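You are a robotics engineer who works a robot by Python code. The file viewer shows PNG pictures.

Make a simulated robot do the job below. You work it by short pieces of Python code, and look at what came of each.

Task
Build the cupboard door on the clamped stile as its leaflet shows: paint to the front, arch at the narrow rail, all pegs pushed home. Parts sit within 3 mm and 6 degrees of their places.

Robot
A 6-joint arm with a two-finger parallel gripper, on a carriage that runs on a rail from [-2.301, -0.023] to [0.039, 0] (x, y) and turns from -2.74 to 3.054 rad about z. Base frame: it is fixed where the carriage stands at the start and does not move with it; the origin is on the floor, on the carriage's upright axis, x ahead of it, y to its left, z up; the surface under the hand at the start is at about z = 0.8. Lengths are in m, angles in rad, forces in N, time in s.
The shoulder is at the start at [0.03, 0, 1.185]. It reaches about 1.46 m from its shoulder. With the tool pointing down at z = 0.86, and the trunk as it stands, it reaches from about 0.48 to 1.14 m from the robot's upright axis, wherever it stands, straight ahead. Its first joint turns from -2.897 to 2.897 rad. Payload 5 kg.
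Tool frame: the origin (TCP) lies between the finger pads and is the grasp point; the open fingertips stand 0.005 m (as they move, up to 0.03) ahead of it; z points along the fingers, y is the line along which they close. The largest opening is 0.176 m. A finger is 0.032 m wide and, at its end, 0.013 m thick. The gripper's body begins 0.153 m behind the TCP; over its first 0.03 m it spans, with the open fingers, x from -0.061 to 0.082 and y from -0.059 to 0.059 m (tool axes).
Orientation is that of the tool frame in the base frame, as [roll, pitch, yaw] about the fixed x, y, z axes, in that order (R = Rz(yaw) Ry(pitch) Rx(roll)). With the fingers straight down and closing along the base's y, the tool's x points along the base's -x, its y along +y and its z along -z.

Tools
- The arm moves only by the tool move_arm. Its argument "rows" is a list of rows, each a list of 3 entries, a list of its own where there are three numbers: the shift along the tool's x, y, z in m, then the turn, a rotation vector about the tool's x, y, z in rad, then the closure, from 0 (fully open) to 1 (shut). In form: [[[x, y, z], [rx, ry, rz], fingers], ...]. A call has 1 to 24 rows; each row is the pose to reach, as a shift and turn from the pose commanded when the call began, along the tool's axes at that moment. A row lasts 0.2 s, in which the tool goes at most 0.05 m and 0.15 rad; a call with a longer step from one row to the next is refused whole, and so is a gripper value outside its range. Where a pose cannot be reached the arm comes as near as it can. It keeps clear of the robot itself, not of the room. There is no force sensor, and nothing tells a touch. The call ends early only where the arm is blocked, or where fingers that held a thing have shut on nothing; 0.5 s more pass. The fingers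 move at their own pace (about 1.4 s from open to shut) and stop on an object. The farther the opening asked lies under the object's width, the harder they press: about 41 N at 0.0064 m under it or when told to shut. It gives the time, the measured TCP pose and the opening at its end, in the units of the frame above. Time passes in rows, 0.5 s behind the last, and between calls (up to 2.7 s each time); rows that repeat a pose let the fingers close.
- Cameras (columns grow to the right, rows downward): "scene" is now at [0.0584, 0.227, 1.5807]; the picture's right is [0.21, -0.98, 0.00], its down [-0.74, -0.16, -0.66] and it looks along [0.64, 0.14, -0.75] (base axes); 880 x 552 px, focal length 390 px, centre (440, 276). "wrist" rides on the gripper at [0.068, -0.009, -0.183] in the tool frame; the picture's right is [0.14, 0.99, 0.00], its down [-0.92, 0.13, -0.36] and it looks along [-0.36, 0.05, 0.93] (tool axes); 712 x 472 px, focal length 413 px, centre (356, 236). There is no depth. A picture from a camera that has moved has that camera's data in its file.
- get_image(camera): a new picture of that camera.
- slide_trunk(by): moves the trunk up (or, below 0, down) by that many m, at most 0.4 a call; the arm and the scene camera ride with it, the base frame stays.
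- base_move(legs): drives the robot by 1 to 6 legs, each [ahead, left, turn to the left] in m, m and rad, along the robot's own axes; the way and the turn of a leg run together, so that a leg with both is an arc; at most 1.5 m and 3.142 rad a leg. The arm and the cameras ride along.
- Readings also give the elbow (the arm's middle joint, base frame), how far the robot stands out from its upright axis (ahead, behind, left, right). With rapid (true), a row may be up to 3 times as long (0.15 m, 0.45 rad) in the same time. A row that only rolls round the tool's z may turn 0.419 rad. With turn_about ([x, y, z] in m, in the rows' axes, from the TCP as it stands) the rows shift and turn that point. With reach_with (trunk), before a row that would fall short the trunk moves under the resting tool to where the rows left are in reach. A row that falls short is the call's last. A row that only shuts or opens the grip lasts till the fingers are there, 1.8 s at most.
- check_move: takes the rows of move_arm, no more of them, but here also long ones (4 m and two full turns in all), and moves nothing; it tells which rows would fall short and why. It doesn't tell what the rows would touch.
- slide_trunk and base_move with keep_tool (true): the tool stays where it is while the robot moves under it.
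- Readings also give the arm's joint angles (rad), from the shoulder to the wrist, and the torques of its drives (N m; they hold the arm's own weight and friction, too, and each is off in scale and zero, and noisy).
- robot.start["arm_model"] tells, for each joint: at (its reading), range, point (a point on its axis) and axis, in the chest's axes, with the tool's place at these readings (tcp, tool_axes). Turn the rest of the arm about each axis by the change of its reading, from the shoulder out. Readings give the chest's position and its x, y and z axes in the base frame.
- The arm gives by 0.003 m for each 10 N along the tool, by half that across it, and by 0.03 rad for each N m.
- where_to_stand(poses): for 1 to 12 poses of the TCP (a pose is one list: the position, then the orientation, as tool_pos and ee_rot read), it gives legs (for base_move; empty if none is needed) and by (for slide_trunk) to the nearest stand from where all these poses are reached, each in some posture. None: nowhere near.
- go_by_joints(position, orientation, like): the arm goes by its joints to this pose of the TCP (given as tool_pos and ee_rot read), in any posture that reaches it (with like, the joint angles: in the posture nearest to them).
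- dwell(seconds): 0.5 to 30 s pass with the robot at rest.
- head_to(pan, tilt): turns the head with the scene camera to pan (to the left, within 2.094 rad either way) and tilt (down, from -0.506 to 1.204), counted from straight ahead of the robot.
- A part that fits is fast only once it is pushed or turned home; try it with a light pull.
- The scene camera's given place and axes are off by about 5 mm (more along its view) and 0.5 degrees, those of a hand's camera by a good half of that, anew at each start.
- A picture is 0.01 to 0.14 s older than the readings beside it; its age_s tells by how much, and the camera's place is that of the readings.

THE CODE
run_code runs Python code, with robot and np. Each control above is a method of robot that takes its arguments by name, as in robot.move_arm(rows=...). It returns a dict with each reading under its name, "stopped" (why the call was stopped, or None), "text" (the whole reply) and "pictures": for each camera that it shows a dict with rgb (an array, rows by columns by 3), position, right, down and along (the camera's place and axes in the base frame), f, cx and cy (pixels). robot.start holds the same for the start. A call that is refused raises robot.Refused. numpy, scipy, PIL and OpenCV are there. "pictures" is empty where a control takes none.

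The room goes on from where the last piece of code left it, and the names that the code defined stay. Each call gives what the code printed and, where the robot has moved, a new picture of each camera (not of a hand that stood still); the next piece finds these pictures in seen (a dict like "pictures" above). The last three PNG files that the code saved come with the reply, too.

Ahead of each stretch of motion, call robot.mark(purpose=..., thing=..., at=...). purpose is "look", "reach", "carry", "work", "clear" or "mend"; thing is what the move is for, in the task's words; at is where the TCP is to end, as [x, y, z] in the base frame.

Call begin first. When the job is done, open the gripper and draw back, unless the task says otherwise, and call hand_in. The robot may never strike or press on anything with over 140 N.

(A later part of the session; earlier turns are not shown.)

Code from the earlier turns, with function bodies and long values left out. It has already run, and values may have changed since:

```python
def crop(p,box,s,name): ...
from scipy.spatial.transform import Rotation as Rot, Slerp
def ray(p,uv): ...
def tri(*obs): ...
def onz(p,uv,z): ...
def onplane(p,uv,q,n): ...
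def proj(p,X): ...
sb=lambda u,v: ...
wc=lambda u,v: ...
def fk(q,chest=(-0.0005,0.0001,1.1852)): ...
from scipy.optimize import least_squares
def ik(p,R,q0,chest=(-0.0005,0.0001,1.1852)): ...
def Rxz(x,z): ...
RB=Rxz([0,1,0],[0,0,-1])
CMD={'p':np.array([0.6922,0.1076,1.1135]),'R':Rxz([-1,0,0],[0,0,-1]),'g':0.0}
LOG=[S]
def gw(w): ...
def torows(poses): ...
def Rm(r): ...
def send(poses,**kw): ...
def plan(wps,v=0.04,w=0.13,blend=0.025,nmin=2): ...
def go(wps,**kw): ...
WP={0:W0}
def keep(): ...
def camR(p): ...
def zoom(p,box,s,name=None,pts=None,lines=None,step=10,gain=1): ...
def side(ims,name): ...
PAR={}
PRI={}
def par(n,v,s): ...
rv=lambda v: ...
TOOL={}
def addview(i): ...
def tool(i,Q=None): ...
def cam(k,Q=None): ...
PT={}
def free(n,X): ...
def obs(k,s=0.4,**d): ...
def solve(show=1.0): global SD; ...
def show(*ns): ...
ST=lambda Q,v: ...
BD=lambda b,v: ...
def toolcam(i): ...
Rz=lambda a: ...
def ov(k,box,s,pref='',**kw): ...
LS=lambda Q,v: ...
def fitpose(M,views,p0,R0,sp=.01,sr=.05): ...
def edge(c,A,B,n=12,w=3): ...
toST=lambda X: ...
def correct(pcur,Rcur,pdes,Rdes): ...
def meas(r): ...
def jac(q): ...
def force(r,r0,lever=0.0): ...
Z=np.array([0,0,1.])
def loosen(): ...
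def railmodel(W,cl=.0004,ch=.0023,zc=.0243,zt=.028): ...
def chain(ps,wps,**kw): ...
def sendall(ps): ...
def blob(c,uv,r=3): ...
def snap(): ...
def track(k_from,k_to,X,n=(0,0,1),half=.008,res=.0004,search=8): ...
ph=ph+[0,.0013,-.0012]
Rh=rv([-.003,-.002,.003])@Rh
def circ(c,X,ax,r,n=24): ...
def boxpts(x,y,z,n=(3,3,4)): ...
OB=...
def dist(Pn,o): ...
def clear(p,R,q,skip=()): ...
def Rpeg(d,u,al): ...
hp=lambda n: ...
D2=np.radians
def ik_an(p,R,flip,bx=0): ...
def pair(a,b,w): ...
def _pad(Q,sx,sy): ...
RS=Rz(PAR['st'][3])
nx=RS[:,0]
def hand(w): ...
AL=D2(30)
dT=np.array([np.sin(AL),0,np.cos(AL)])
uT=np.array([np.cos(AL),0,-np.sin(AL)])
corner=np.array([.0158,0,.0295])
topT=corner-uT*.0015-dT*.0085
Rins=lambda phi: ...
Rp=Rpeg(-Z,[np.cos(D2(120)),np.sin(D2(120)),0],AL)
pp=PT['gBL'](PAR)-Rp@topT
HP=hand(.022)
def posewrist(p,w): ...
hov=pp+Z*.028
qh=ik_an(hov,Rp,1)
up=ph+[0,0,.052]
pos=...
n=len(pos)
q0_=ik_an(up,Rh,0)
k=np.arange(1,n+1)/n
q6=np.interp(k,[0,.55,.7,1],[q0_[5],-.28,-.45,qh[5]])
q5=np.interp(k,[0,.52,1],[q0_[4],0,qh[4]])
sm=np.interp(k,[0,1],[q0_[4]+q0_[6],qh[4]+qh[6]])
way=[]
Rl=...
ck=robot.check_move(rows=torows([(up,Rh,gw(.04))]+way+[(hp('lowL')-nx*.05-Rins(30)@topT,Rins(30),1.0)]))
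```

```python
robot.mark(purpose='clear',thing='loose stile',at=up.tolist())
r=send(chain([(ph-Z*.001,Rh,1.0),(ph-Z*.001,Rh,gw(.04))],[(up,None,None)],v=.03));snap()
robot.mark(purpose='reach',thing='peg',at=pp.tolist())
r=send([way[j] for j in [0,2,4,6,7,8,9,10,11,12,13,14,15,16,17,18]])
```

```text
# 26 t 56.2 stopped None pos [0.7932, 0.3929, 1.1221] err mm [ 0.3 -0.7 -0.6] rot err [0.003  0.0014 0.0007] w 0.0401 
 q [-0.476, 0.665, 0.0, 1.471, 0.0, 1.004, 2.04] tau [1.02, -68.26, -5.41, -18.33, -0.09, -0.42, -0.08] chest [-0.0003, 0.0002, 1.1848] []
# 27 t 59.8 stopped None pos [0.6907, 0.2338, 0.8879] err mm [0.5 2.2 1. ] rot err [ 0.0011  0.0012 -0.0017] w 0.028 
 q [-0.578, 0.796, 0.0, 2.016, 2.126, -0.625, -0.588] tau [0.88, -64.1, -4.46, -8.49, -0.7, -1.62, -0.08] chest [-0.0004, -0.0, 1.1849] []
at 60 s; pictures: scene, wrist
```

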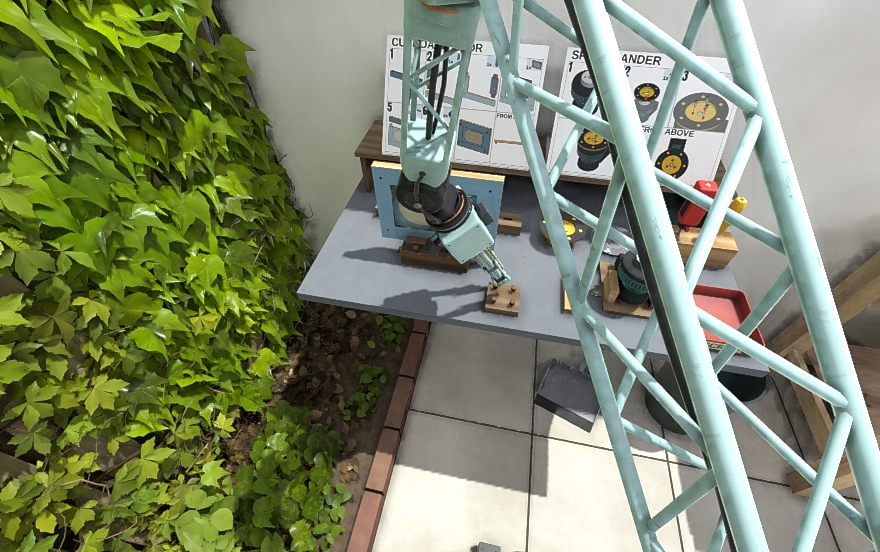

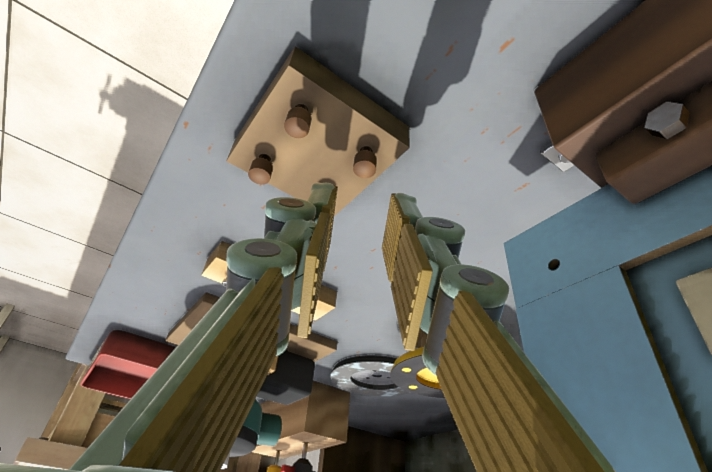

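```python
i=keep();addview(i);loosen()
side([ov('w27',(220,45,420,210),7)],'a.png')
side([ov('w27',(495,230,640,320),8)],'b.png')
```

```text
27 read [0.6907 0.2338 0.8879] fk [0.6903 0.2333 0.8879] cam [0.6881 0.2342 0.8884] rots [array([-0.0002, -0.0022,  0.0003]), array([-0.0002, -0.0012, -0.    ]), array([ 0.0002,  0.0017, -0.0001])]
w27 {'kFR': [227.1, 160.6], 'gFR': [260.2, 175.4], 'gBR': [322.9, 209.0], 'kFL': [289.4, 63.9], 'gFL': [297.8, 126.4], 'kBL': [410.6, 146.5], 'gBL': [365.1, 168.3]}
w27 {'sRTF': [516.8, 307.3], 'sRBF': [503.9, 243.1], 'mRF': [536.8, 305.6], 'sRTB': [539.9, 319.8], 'sRBB': [525.0, 256.4], 'mRB': [546.2, 310.9], 'hR': [555.0, 263.6], 'nBFL': [618.6, 309.5], 'nBBL': [632.0, 318.2], 'rRBF': [531.8, 293.1], 'hRb': [577.5, 278.3]}
at 60 s; pictures: a.png, b.png
```

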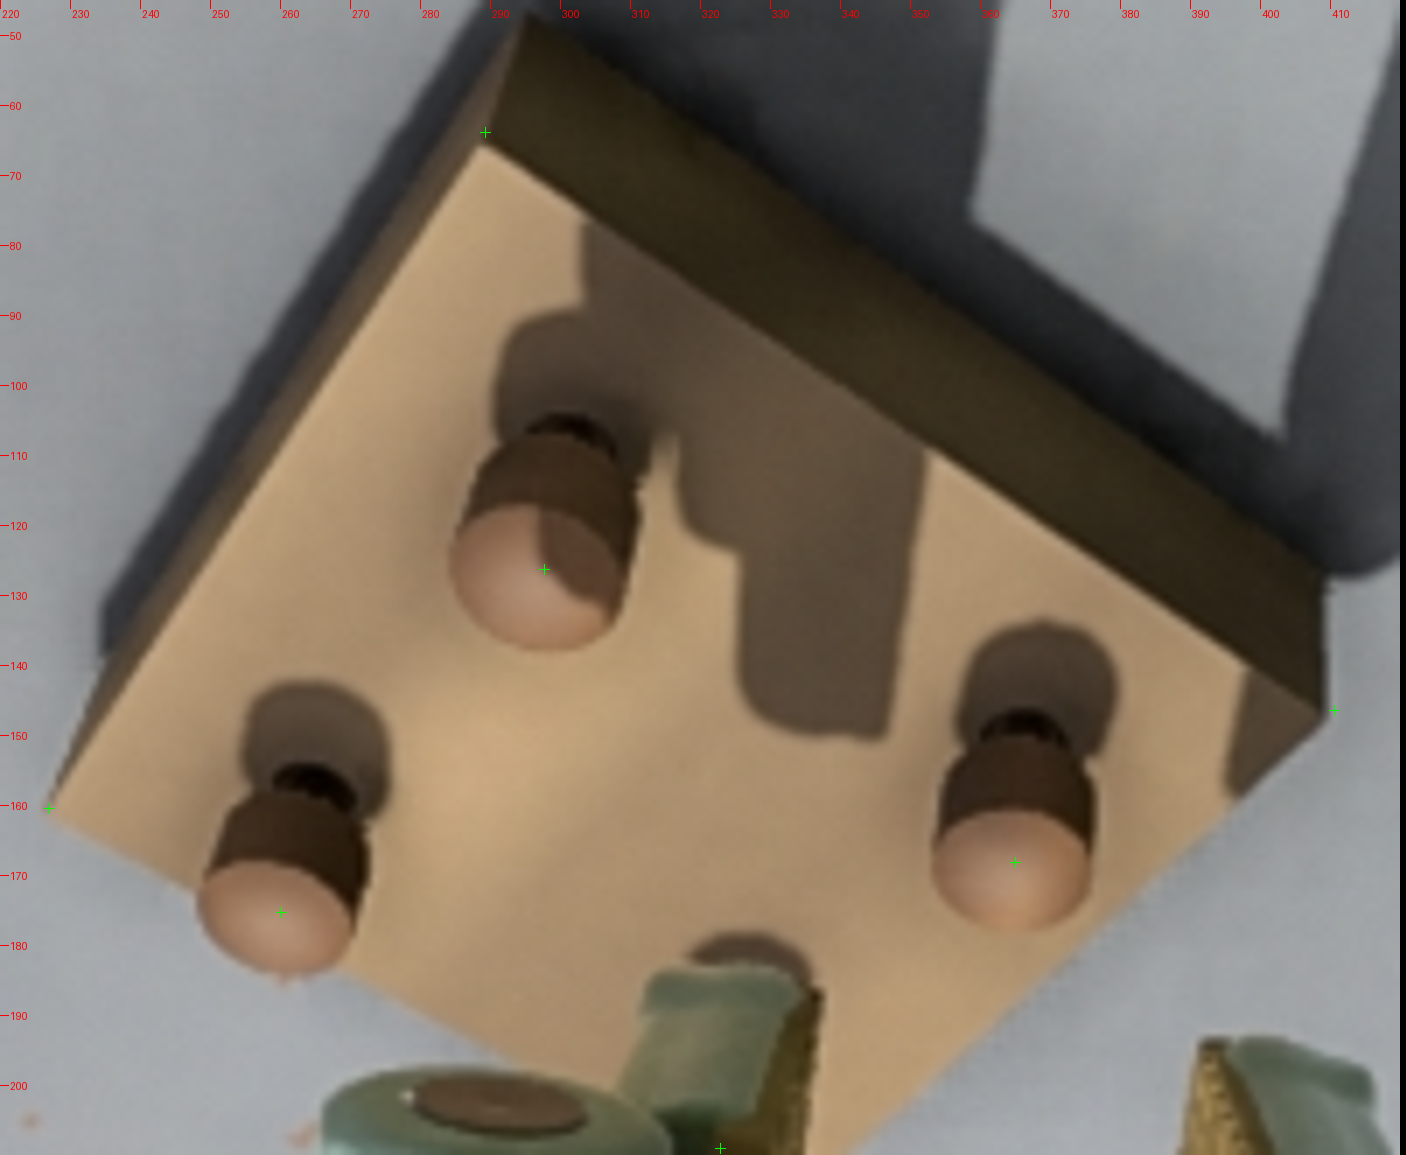

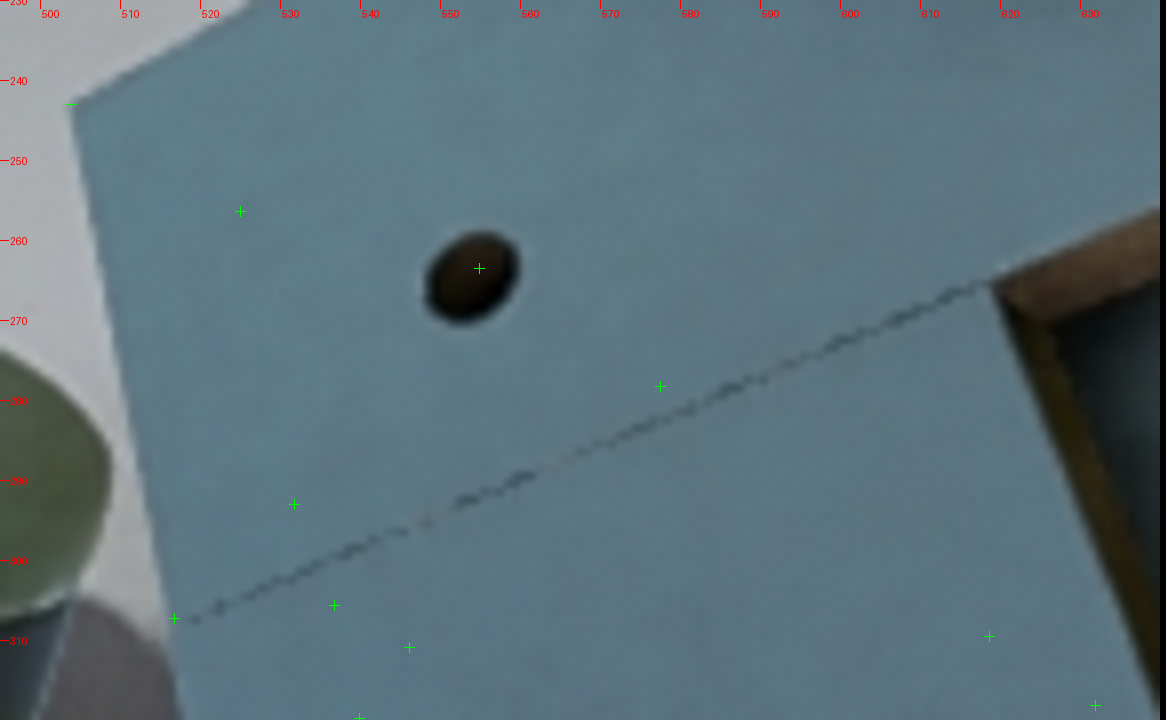

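```python
obs('w27',kFR=(226.3,161.5),gFR=(259.5,176.1),kFL=(288.6,65.2),gFL=(296.7,127.4),kBL=(409.7,147.4),gBL=(364.6,169.3),sRBF=(503.4,243.4),sRTF=(516.2,308.6),hR=(554.1,264.7))
solve();show('he','v27','pz');tp,tR=tool(27);c=cam('w27')
print('tool-cmd',tp-CMD['p'],Rot.from_matrix(tR@CMD['R'].T).as_rotvec());X=PT['gBL'](PAR)
dl=X-(tp+tR@topT);print('move',dl)
tc=toolcam(27);print(pair((337.6,185.8),(391.3,193.2),.028),[onplane(tc,u,(.0158,0,0),(1,0,0)) for u in ((337.6,185.8),(391.3,193.2))])
b=(345,130,385,185)
side([zoom(c,b,14,gain=2.2),zoom(c,b,14,gain=2.2,lines=circ(c,X,Z,.0065)+circ(c,X-Z*.010,Z,.0065)+circ(c,np.r_[X[:2],PAR['bk'][2]],Z,.003))],'a.png')
```

```text
rms px 0.18 [('w0', 'lRBF', [-1.2, -0.4])]
he [ 0.001  -0.0028  0.0015  0.002   0.0049 -0.0016] +- [0.0003 0.0002 0.0007 0.0007 0.0008 0.0009]
v27 [ 0.0002  0.0003 -0.0003 -0.     -0.0002 -0.0001] +- [0.0003 0.0003 0.0003 0.0012 0.0012 0.0011]
pz [0.8344] +- [0.0007]
tool-cmd [-0.0007  0.0026  0.0009] [ 0.0013  0.0033 -0.0021]
move [ 0.0008 -0.0026 -0.0285]
(array([ 0.0164, -0.0141,  0.0259]), array([0.0163, 0.0139, 0.0259])) [array([ 0.0158, -0.0141,  0.0282]), array([0.0158, 0.0142, 0.028 ])]
at 60 s; pictures: a.png
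```

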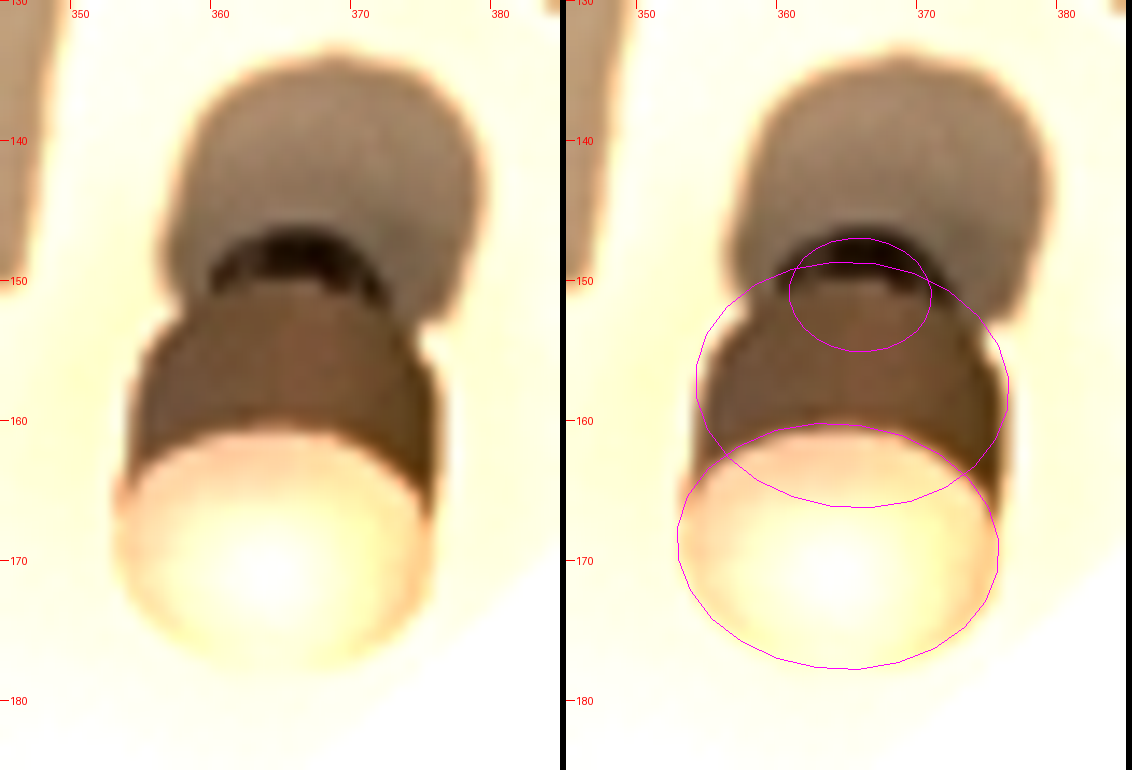

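```python
def grab(dl,n=(.35,.7,.92,1.0)):
    p0=CMD['p'].copy();R=CMD['R']
    ps=[(p0+np.r_[dl[:2]*min(1,1.5*t),dl[2]*t],R,gw(.022)) for t in n]
    return send(ps+[(ps[-1][0],R,1.0)])
r=grab(dl*[1,.85,1])
```

```text
# 28 t 61.6 stopped None pos [0.692, 0.2292, 0.8589] err mm [ 1.  -0.1  0.4] rot err [ 0.0011  0.0012 -0.0017] w 0.0131 
 q [-0.572, 0.84, 0.0, 2.016, 2.068, -0.602, -0.524] tau [-0.63, -66.12, -4.96, -6.75, -0.7, -1.61, -0.21] chest [-0.0003, 0.0002, 1.1849] []
at 62 s; pictures: scene, wrist
```

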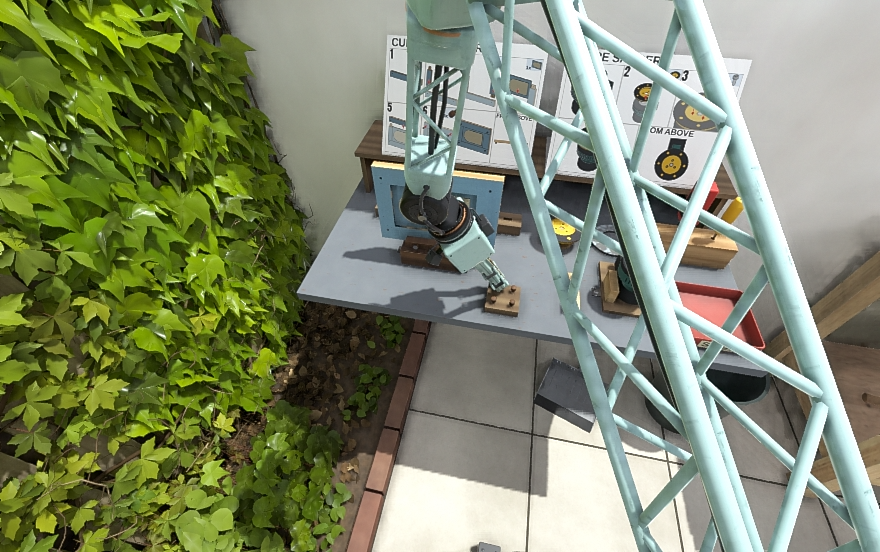

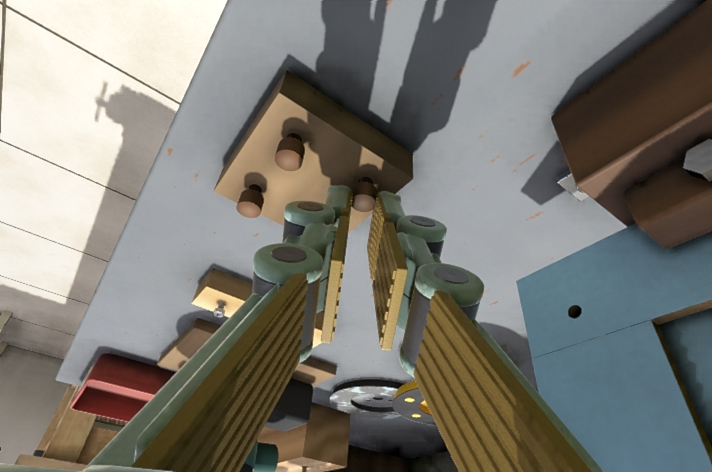

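```python
i=keep();addview(i);loosen()
def locate(i,pts,s=.3):
    """refine only the pose of view i from known points [(X,uv)]"""
    n='v%d'%i
    def f(x):
        Q=dict(PAR);Q[n]=x;c=cam('w%d'%i,Q)
        return np.concatenate([(proj(c,X)-uv)/s for X,uv in pts]+[x/PRI[n][1]])
    o=least_squares(f,PAR[n],x_scale=.001,loss='soft_l1');PAR[n]=o.x;print('view',i,o.x,'res px',(o.fun[:-6]*s).round(1))
def autoloc(i,ref='w27',names=('kFR','kFL','kBL'),door=('sRBF',)):
    pts=[]
    for n in names+door:
        X=PT[n](PAR);u=proj(cam('w%d'%i),X)
        if not(15<u[0]<697 and 15<u[1]<457): continue
        uv,s=track(ref,'w%d'%i,X,n=(0,0,1) if n in names else -nx,half=.006,res=.0003,search=10);print(n,uv,round(float(s),2))
        if s>.85: pts.append((X,uv))
    locate(i,pts)
autoloc(28,names=('kFR','kFL','kBL','gFL','gFR'),door=('sRBF','hR'))
tp,tR=tool(28);c=cam('w28');X=PT['gBL'](PAR);e=tR.T@(X-tp)-topT;print('err u,y,d',e@uT,e[1],e@dT,'tool-cmd',tp-CMD['p'])
b=(335,165,395,225);cor=[proj(c,tp+tR@(corner+[0,s*.0065,0])) for s in (-1,1)]
side([zoom(c,b,12,gain=2),zoom(c,b,12,gain=2,pts=cor,lines=circ(c,X,Z,.0065)+circ(c,X-Z*.009,Z,.0065)+circ(c,np.r_[X[:2],PAR['bk'][2]],Z,.0035))],'a.png')
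```

```text
28 read [0.692  0.2292 0.8589] fk [0.6917 0.2293 0.8576] cam [0.6888 0.2289 0.8591] rots [array([ 0.0014, -0.0018,  0.0004]), array([ 0.0007, -0.0005, -0.0001]), array([-0.001 ,  0.0012, -0.0001])]
kFR [213.5857 191.6534] 0.99
kFL [278.5791  92.1289] 0.99
kBL [413.236  178.6867] 0.98
gFL [289.9525 152.7032] 0.82
gFR [248.7562 209.6071] 0.98
sRBF [515.9907 281.8082] 1.0
hR [574.997  311.5087] 0.99
view 28 [-0.      0.0017 -0.0005  0.0017 -0.0006 -0.0026] res px [-0.2 -0.1  0.1  0.1  0.5 -0.5  0.1 -0.  -0.  -0.  -0.2  0.4]
err u,y,d 0.0007143984328433803 0.000323465567893712 -0.001075132450086835 tool-cmd [-0.0006  0.0014 -0.0002]
at 62 s; pictures: a.png
```

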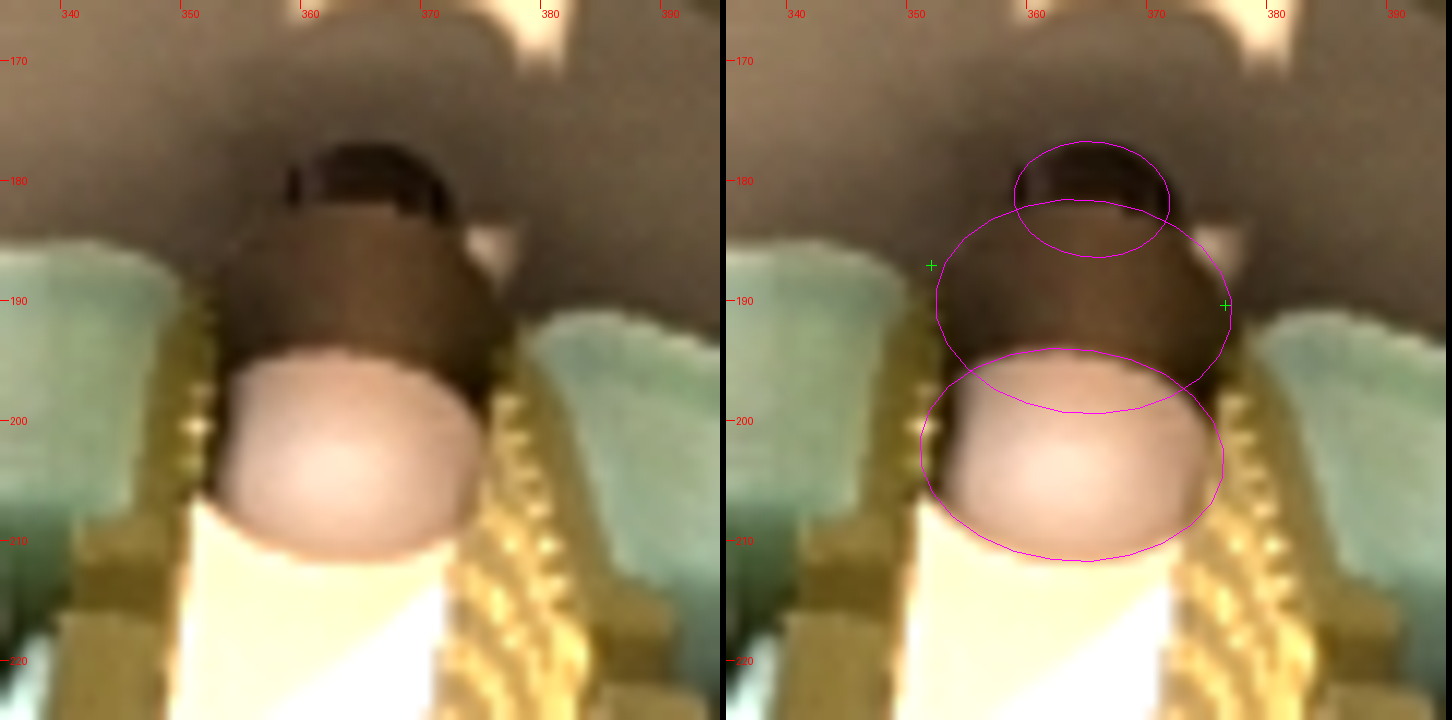

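```python
PHI={'lowL':30,'lowR':60,'topL':30,'topR':30}
def checkpath(ps,w=.013,top=None):
    global HP;HP=hand(w);o=[];Q=[]
    for p,R,g in ps:
        q=ik_an(p,R,1);Q.append(q);c=clear(p,R,q)
        if top is not None: c=min(c,min((dist((p+R@(top+dT*.034))[None],b),'tip-'+b) for b in OB))
        o.append('%d%s'%(1000*c[0],c[1][:6]))
    Q=np.array(Q);print(len(ps),o,'q',Q.min(0).round(2),Q.max(0).round(2),'max step',np.abs(np.diff(Q,axis=0)).max(0).round(2))
def carry_path(h,top,off=.044):
    Ri=Rins(PHI[h]);p0=CMD['p'].copy();R0=CMD['R'];pe=hp(h)-nx*off-Ri@top
    ps=[(p0+Z*d,R0,1.0) for d in (.005,.015,.028)]
    ang=Rot.from_matrix(Ri@R0.T).magnitude();n=int(np.ceil(ang/.14))+1
    sp=np.r_[.6,np.ones(n-2),.5];tr=np.cumsum(sp)/sp.sum();sl=Slerp([0,1],Rot.from_matrix([R0,Ri]))
    a=ps[-1][0];B=[a,a+Z*.06+[0,.2*(pe[1]-a[1]),0],pe-nx*.06+Z*.02*(pe[2]<.95),pe]
    for j in range(n+1):
        t=(j+1)/(n+1);t=t+.5*t*t*(1-t)
        ps.append(((1-t)**3*B[0]+3*t*(1-t)**2*B[1]+3*t*t*(1-t)*B[2]+t**3*B[3],sl(min(1,tr[min(j,n-1)])).as_matrix(),1.0))
    return ps
top=tR.T@(X-tp);top[1]=0
ps=carry_path('lowL',top);checkpath(ps,top=top)
robot.mark(purpose='carry',thing='peg',at=(hp('lowL')-nx*.009-Rins(30)@top).tolist())
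assert min(clear(p,R,ik_an(p,R,1))[0] for p,R,g in ps[2:])>.015
r=send(ps)
```

```text
18 ['0block', '0tip-bl', '0tip-bl', '4tip-bl', '24tip-bl', '38tip-vi', '34tip-vi', '33tip-vi', '31tip-vi', '29tip-vi', '27tip-vi', '26tip-vi', '26tip-vi', '27tip-do', '20tip-do', '13tip-do', '6tip-do', '0tip-do'] q [-1.05  0.75  0.    1.72  1.49 -1.31 -0.57] [-0.57  1.16  0.    2.11  2.11 -0.58  1.77] max step [0.06 0.05 0.   0.06 0.13 0.08 0.27]
# 29 t 65.7 stopped None pos [0.7137, 0.5303, 0.8796] err mm [-0.3 -0.  -0.9] rot err [-0.0003  0.0047  0.0042] w 0.0131 
 q [-1.04, 1.154, 0.0, 1.723, 1.564, -1.304, 1.759] tau [1.95, -76.89, -4.34, -7.16, -1.02, -3.48, -0.08] chest [-0.0004, 0.0001, 1.1849] []
at 66 s; pictures: scene, wrist
```

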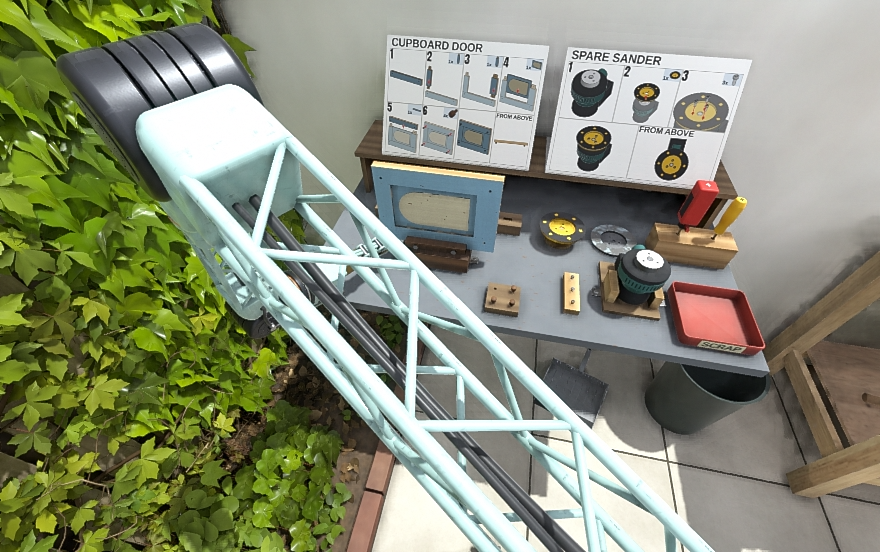

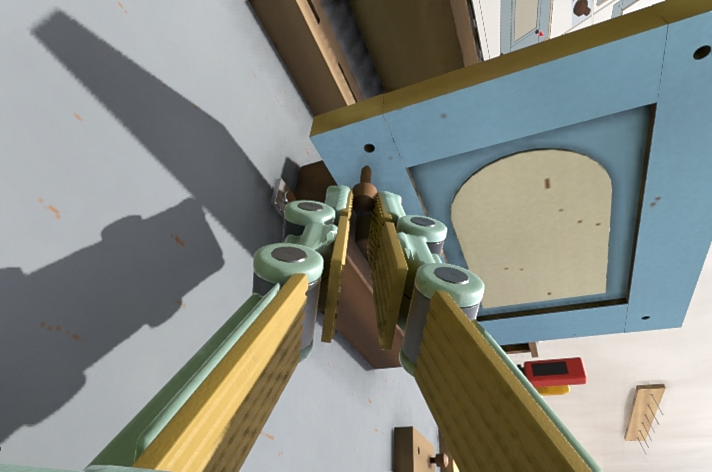

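```python
i=keep();addview(i);loosen()
for n,v in dict(iBL=(.26,0),iTL=(.26,.13),iTR=(.055,.13),oTR=(0,.174),oTL=(.3,.174),iBR=(.055,0)).items(): PT[n]=lambda Q,v=v:ST(Q,[-.01,*v])
c=cam('w29');tp,tR=tool(29);X=tp+tR@top;d=tR@dT
b=(340,135,395,220)
side([zoom(c,b,12,gain=1.5),zoom(c,b,12,gain=1.5,lines=circ(c,X,d,.0065)+circ(c,X+d*.009,d,.0065)+circ(c,X+d*.029,d,.003)+circ(c,hp('lowL'),nx,.0033))],'a.png')
side([ov('w29',(300,90,420,180),8)],'b.png')
side([ov('w29',(640,35,712,115),9),ov('w29',(610,285,695,340),9)],'c.png')
```

```text
29 read [0.7137 0.5303 0.8796] fk [0.7136 0.5308 0.8804] cam [0.7131 0.5298 0.881 ] rots [array([ 0.0011, -0.0001,  0.0017]), array([ 0.0012, -0.0017, -0.0001]), array([-0.0011,  0.0009, -0.0008])]
w29 {'sLTF': [380.4, 113.4], 'sLBF': [307.9, 136.5], 'mLF': [385.9, 118.8], 'sLTB': [381.8, 92.6], 'sLBB': [312.8, 115.8], 'mLB': [386.3, 110.3], 'hL': [368.1, 147.5], 'hLb': [370.0, 126.5], 'iBL': [403.6, 167.1]}
w29 {'iTL': [655.9, 100.5]}
w29 {'iTR': [628.2, 304.4], 'oTR': [680.6, 327.8]}
at 66 s; pictures: a.png, b.png, c.png
```

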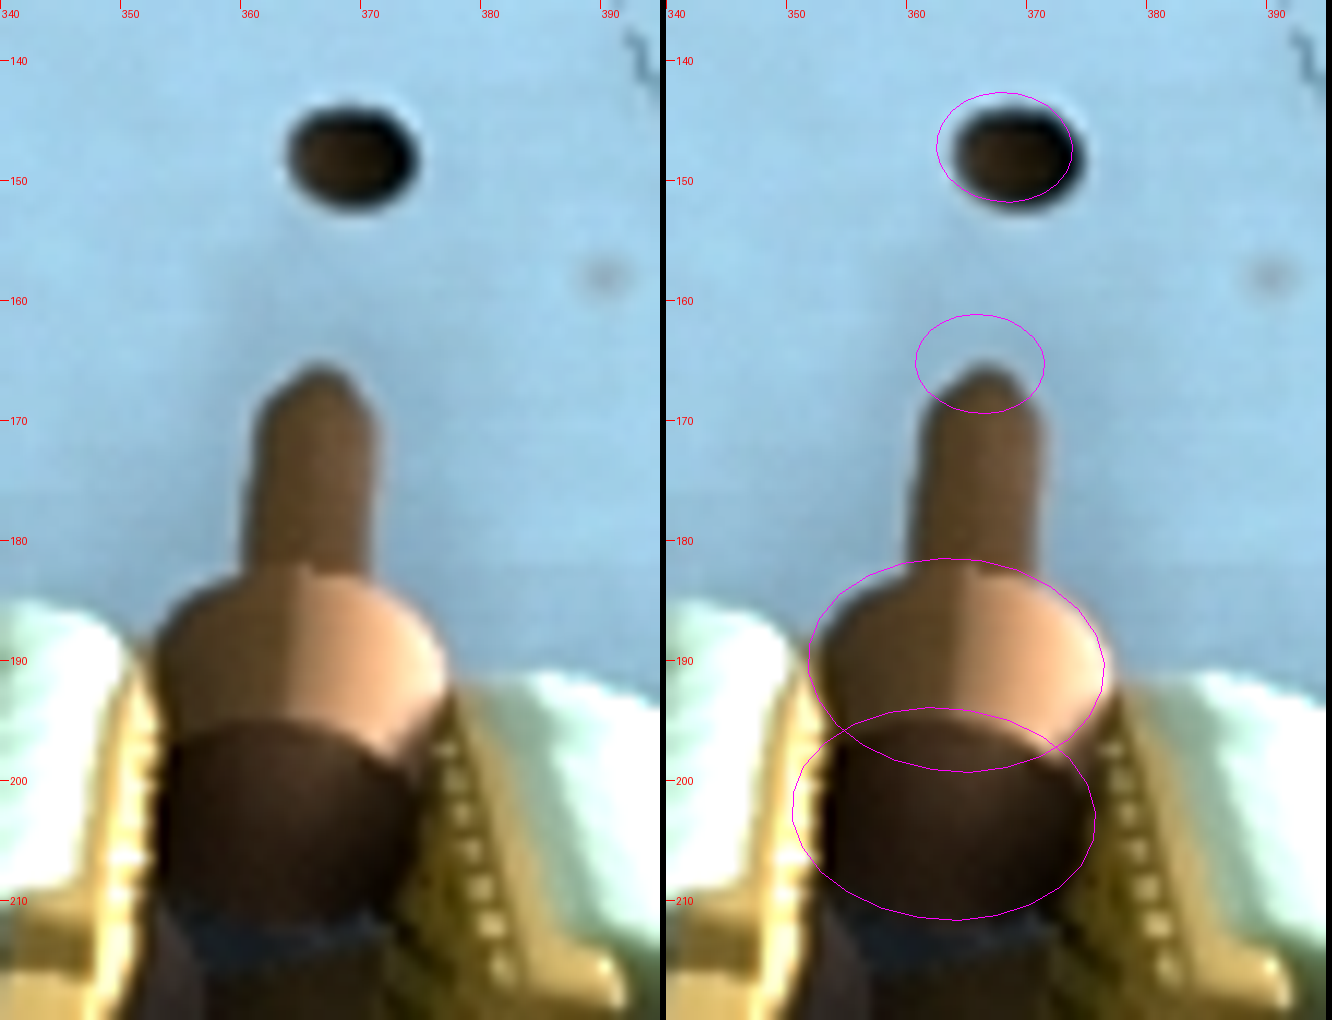

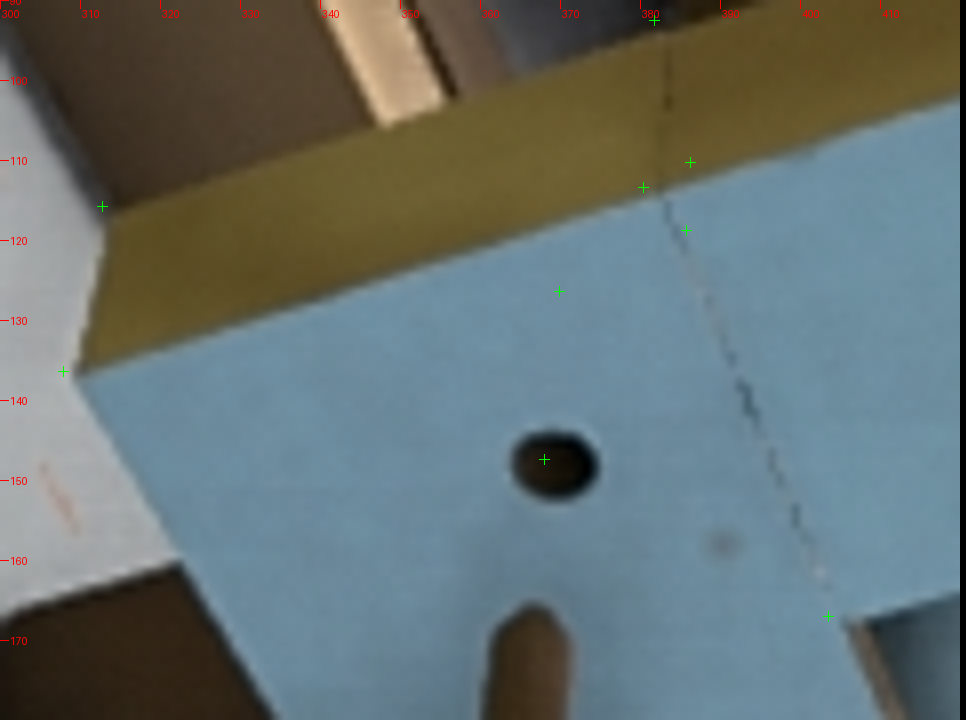

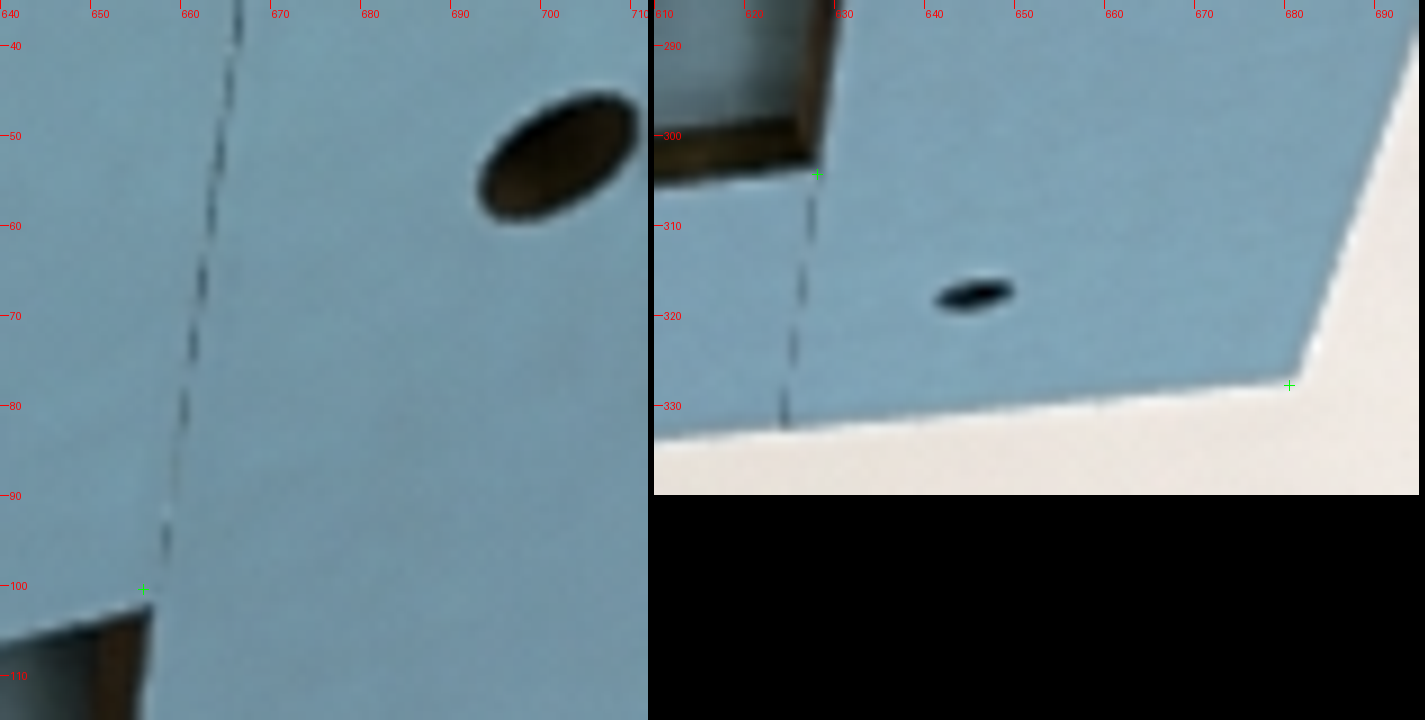

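```python
par('ht',[0,0,0,0,0,0],.001)
PT['hTL']=lambda Q:ST(Q,np.array([-.01,.281,.1448])+Q['ht'][:3]);PT['hTR']=lambda Q:ST(Q,np.array([-.01,.0265,.1448])+Q['ht'][3:])
obs('w29',.3,hL=(369.4,148.2),sLBF=(309.2,137.1),sLBB=(313.7,116.8),sLTF=(382.3,114.0),hTL=(701.9,52.4),hTR=(645.5,317.8));obs('w29',.8,iBL=(405.5,167.6),iTL=(657.1,101.9),iTR=(628.3,303.6),oTR=(681.6,326.9))
v28=PAR['v28'].copy();solve();PAR['v28']=v28;show('he','v29','ht','hole','st')
RS=Rz(PAR['st'][3]);nx=RS[:,0]
hp=lambda n:PT[{'lowL':'hL','lowR':'hR','topL':'hTL','topR':'hTR'}[n]](PAR)
def aim(i,h,top,uv_shank,uv_hole,s=.0225):
    c=cam('w%d'%i);tp,tR=tool(i);X=tp+tR@(top+dT*s)
    o,dr=ray(c,uv_shank);Xs=o+dr*((X-o)@dr);print('shank seen - model (tool)',tR.T@(Xs-X))
    X=X+tR[:,1]*((Xs-X)@tR[:,1])
    H=onplane(c,uv_hole,hp(h),nx);dl=H+nx*(s-.009)-X
    print('hole seen - model',H-hp(h),'to home',RS.T@dl,'axis',RS.T@tR@dT,'tool-cmd',tp-CMD['p'])
    return CMD['p']+dl,tp+dl
ph,pm=aim(29,'lowL',top,(366.1,173),(369.4,148.2));Rh=CMD['R'];r0=LOG[-1]
r=send([(ph-nx*d,Rh,1.0) for d in (.028,.022,.018,.015,.012,.009)]);e=RS.T@(meas(r)-pm);print(e,force(r,r0,.03));snap()
push=nx-.25*Rh@uT
if e[0]>-.012:
    robot.mark(purpose='work',thing='peg',at=ph.tolist())
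    r=send([(ph-nx*d,Rh,1.0) for d in (.005,.002)]+[(ph+push*d,Rh,1.0) for d in (.001,.004,.007)]);print(RS.T@(meas(r)-pm),force(r,r0,.03))
```

```text
rms px 0.192 [('w0', 'lRBF', [-1.3, -0.4])]
he [ 0.001  -0.0029  0.0011  0.0019  0.0048 -0.0017] +- [0.0003 0.0002 0.0006 0.0007 0.0008 0.0008]
v29 [ 0.0002  0.0005 -0.0003  0.0001 -0.0005 -0.0006] +- [0.0004 0.0003 0.0004 0.001  0.0012 0.0012]
ht [-0.0002 -0.0002  0.0002  0.0002  0.     -0.0003] +- [0.0008 0.0006 0.0004 0.0006 0.0009 0.0004]
hole [0.0265 0.019  0.0148] +- [0.0002 0.0001 0.0002]
st [0.7944 0.2483 0.8947 0.0092] +- [0.0002 0.0002 0.0004 0.001 ]
shank seen - model (tool) [0.0001 0.0003 0.    ]
hole seen - model [ 0. -0. -0.] to home [ 0.0353 -0.0005  0.0005] axis [ 1.      0.0014 -0.0043] tool-cmd [-0.0005  0.0004 -0.0003]
# 30 t 67.2 stopped None pos [0.7414, 0.5295, 0.8798] err mm [ 1.1 -0.5 -1.3] rot err [-0.0012  0.0052 -0.0018] w 0.0131 
 q [-1.011, 1.162, 0.0, 1.684, 1.548, -1.297, 1.726] tau [1.01, -79.07, -5.4, -8.13, -1.51, -3.26, -0.12] chest [-0.0003, 0.0003, 1.1849] []
[-0.0079  0.0002 -0.0001] [0.2 1.8 0.5]
# 31 t 68.6 stopped None pos [0.7505, 0.5297, 0.8814] err mm [-5.9  1.   1.2] rot err [-0.0012  0.0052 -0.0018] w 0.0131 
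 q [-0.998, 1.164, 0.0, 1.672, 1.541, -1.292, 1.714] tau [9.48, -82.41, -5.34, -12.73, -4.32, -4.1, -0.1] chest [0.0001, 0.0002, 1.1846] []
[ 0.0026 -0.0013  0.0003] [16.3  1.5  1.5]
at 69 s; pictures: scene, wrist
```

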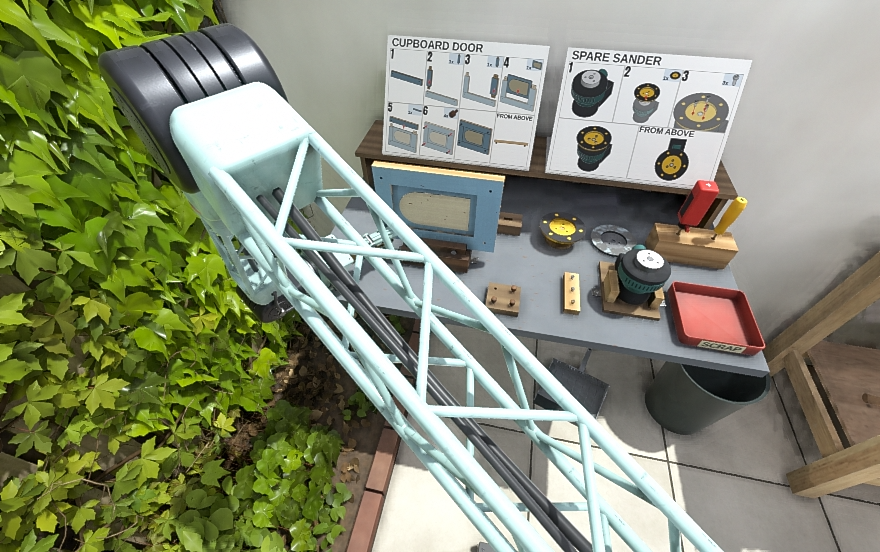

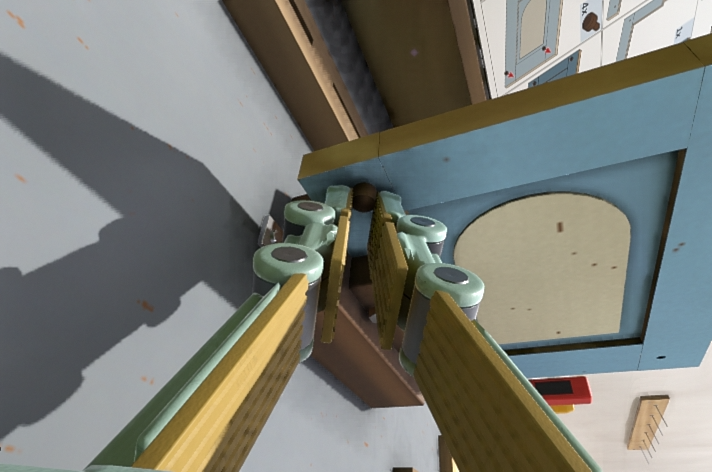

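```python
i=keep();addview(i);loosen()
def doorloc(i,ref,extra=()):
    pts=[]
    for n in ('sLBF','sRBF','iBL','iTL','iTR','iBR','oTR','oTL','sLTF','sRTF')+tuple(extra):
        X=PT[n](PAR) if isinstance(n,str) else n
        if not all(12<u[0]<700 and 12<u[1]<460 for u in (proj(cam('w%d'%i),X),proj(cam(ref),X))): continue
        uv,s=track(ref,'w%d'%i,X,n=-nx,half=.006,res=.0003,search=12)
        if s>.9: pts.append((X,uv));print(n if isinstance(n,str) else 'x',round(float(s),2),end='; ')
    locate(i,pts)
c=cam('w29');spots=[onplane(c,u,hp('lowL'),nx) for u in ((390.3,158),(443.5,115.5))]
doorloc(31,'w29',spots+['hTR'])
def pegview(i,h,s=12,gain=2.5):
    c=cam('w%d'%i);H=hp(h);u=proj(c,H-nx*.004).astype(int);m=int(260/s);b=(u[0]-m,u[1]-m,u[0]+m,u[1]+m)
    return [zoom(c,b,s,gain=gain),zoom(c,b,s,gain=gain,lines=circ(c,H,nx,.0065)+circ(c,H-nx*.009,nx,.0065))]
side(pegview(31,'lowL'),'a.png')
tp,tR=tool(31);print('head underside vs face',RS.T@(tp+tR@(top+dT*.009)-hp('lowL')))
```

```text
31 read [0.7505 0.5297 0.8814] fk [0.752  0.5291 0.8809] cam [0.7488 0.5302 0.8812] rots [array([ 0.0012, -0.0007,  0.0006]), array([ 0.0004, -0.0008, -0.0004]), array([-0.0008,  0.0008, -0.0001])]
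iTL 0.99; iTR 0.99; oTR 0.99; hTR 0.99; view 31 [ 0.0001 -0.      0.0002  0.0017  0.0002  0.0031] res px [ 0.1  0.1 -0.1  0.  -0.  -0.1 -0.1 -0.1]
head underside vs face [ 0.0013 -0.0007  0.0003]
at 69 s; pictures: a.png
```

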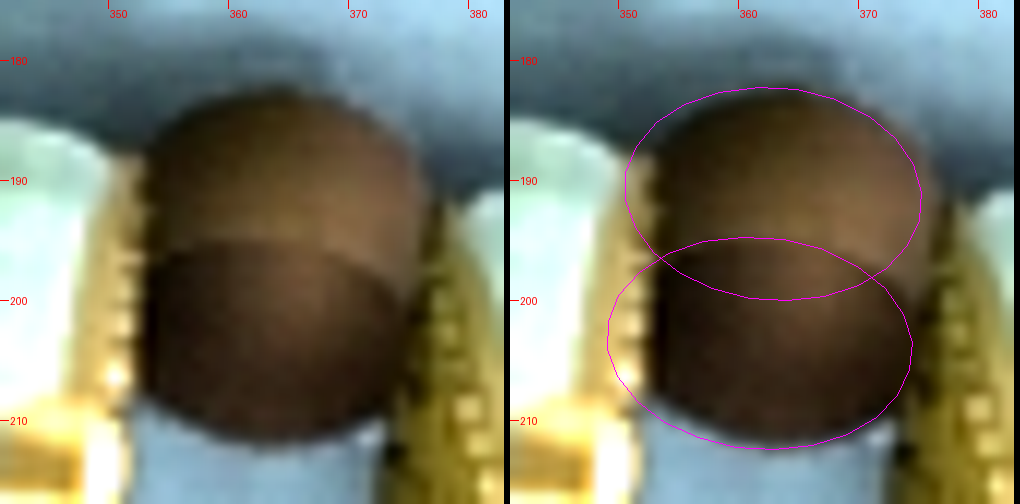

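```python
robot.mark(purpose='work',thing='peg',at=ph.tolist())
r=send([(ph+push*d,Rh,1.0) for d in (.002,-.002)]);print(RS.T@(meas(r)-pm),force(r,r0,.03))
i=snap();addview(i);loosen();doorloc(i,'w31',spots+['hTR']);side(pegview(i,'lowL'),'a.png')
tp,tR=tool(i);print('head underside vs face',RS.T@(tp+tR@(top+dT*.009)-hp('lowL')))
```

```text
# 32 t 69.5 stopped None pos [0.748, 0.5297, 0.8821] err mm [ 0.7 -0.8  0.8] rot err [-0.0008  0.0039 -0.0032] w 0.0131 
 q [-1.004, 1.164, 0.0, 1.676, 1.545, -1.293, 1.717] tau [-0.49, -79.72, -4.48, -9.29, -1.73, -3.26, -0.05] chest [-0.0001, -0.0012, 1.1853] []
[-0.0016 -0.0012  0.0003] [-0.6  3.2  1.2]
32 read [0.748  0.5297 0.8821] fk [0.7469 0.5291 0.8806] cam [0.7461 0.5299 0.8812] rots [array([ 0.0013, -0.0019, -0.0003]), array([-0.0004,  0.0004,  0.0012]), array([-0.0004,  0.0007, -0.0004])]
sLBF 0.99; iTL 1.0; sLTF 0.98; x 1.0; x 0.97; view 32 [0.0017 0.0001 0.     0.0004 0.0001 0.0002] res px [-0.1  0.3 -0.1  0.1  0.2 -0.   0.1 -2.1  0.  -0.1]
head underside vs face [-0.0003 -0.0008  0.0003]
at 70 s; pictures: scene, wrist, a.png
```

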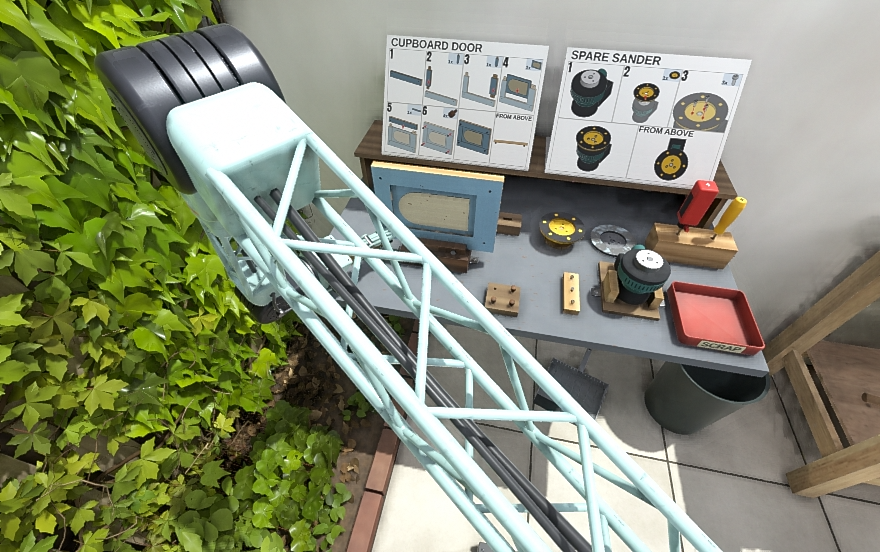

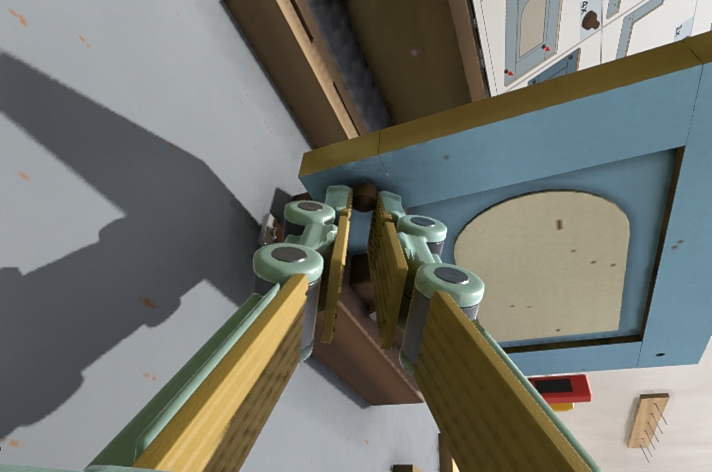

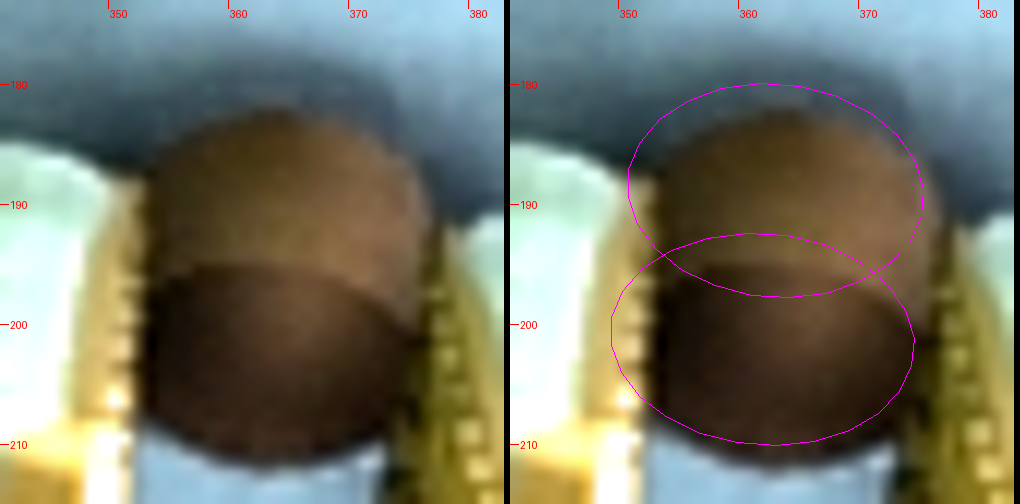

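```python
side([zoom(WP[3],(40,175,95,230),12,gain=1.3),zoom(WP[31],(572,0,612,40),14,gain=1.3)],'a.png')
for k in (29,30,31,32):
    if k not in TOOL: addview(k);loosen()
    c=cam('w%d'%k);H=hp('lowL')
    e=edge(c,ST(PAR,[-.01,.3,-.035]),ST(PAR,[-.01,.3,-.005]),7,3);a=np.median([toST(onplane(c,u,H,nx))[1] for u in e])
    tp,tR=tool(k);uu=tR@uT;B=tp+tR@(top+dT*.0085)+uu*.0065;yy=tR[:,1]
    eb=edge(c,B-yy*.0003,B+yy*.0003,3,3).mean(0)
    ez=edge(c,ST(PAR,[-.01,.292,-.044]),ST(PAR,[-.01,.297,-.044]),4,3);az=np.median([toST(onplane(c,u,H,nx))[2] for u in ez])
    sh=RS@np.array([0,a-.3,az+.044])
    g=onplane(c,eb,H+sh+uu*.0065,uu)-H-sh
    print(k,'edge y',round(a,4),'edge z',round(az,4),'head edge px',eb,'gap',-(g@nx).round(4))
side([zoom(WP[k],(335,150,395,220),9,gain=2) for k in (30,31,32)],'b.png')
```

```text
29 edge y 0.2999 edge z -0.0446 head edge px [365.8034 182.4961] gap 0.0354
30 read [0.7414 0.5295 0.8798] fk [0.7407 0.5312 0.8811] cam [0.7405 0.5306 0.8819] rots [array([0.0016, 0.0007, 0.0007]), array([ 0.0015, -0.0015,  0.0015]), array([-0.0016,  0.0004, -0.0011])]
30 edge y 0.3003 edge z -0.0437 head edge px [365.8288 182.3107] gap 0.009
31 edge y 0.2998 edge z -0.0437 head edge px [365.8123 182.4311] gap -0.0001
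32 edge y 0.2999 edge z -0.0436 head edge px [365.8374 182.2479] gap 0.0016
at 70 s; pictures: a.png, b.png
```

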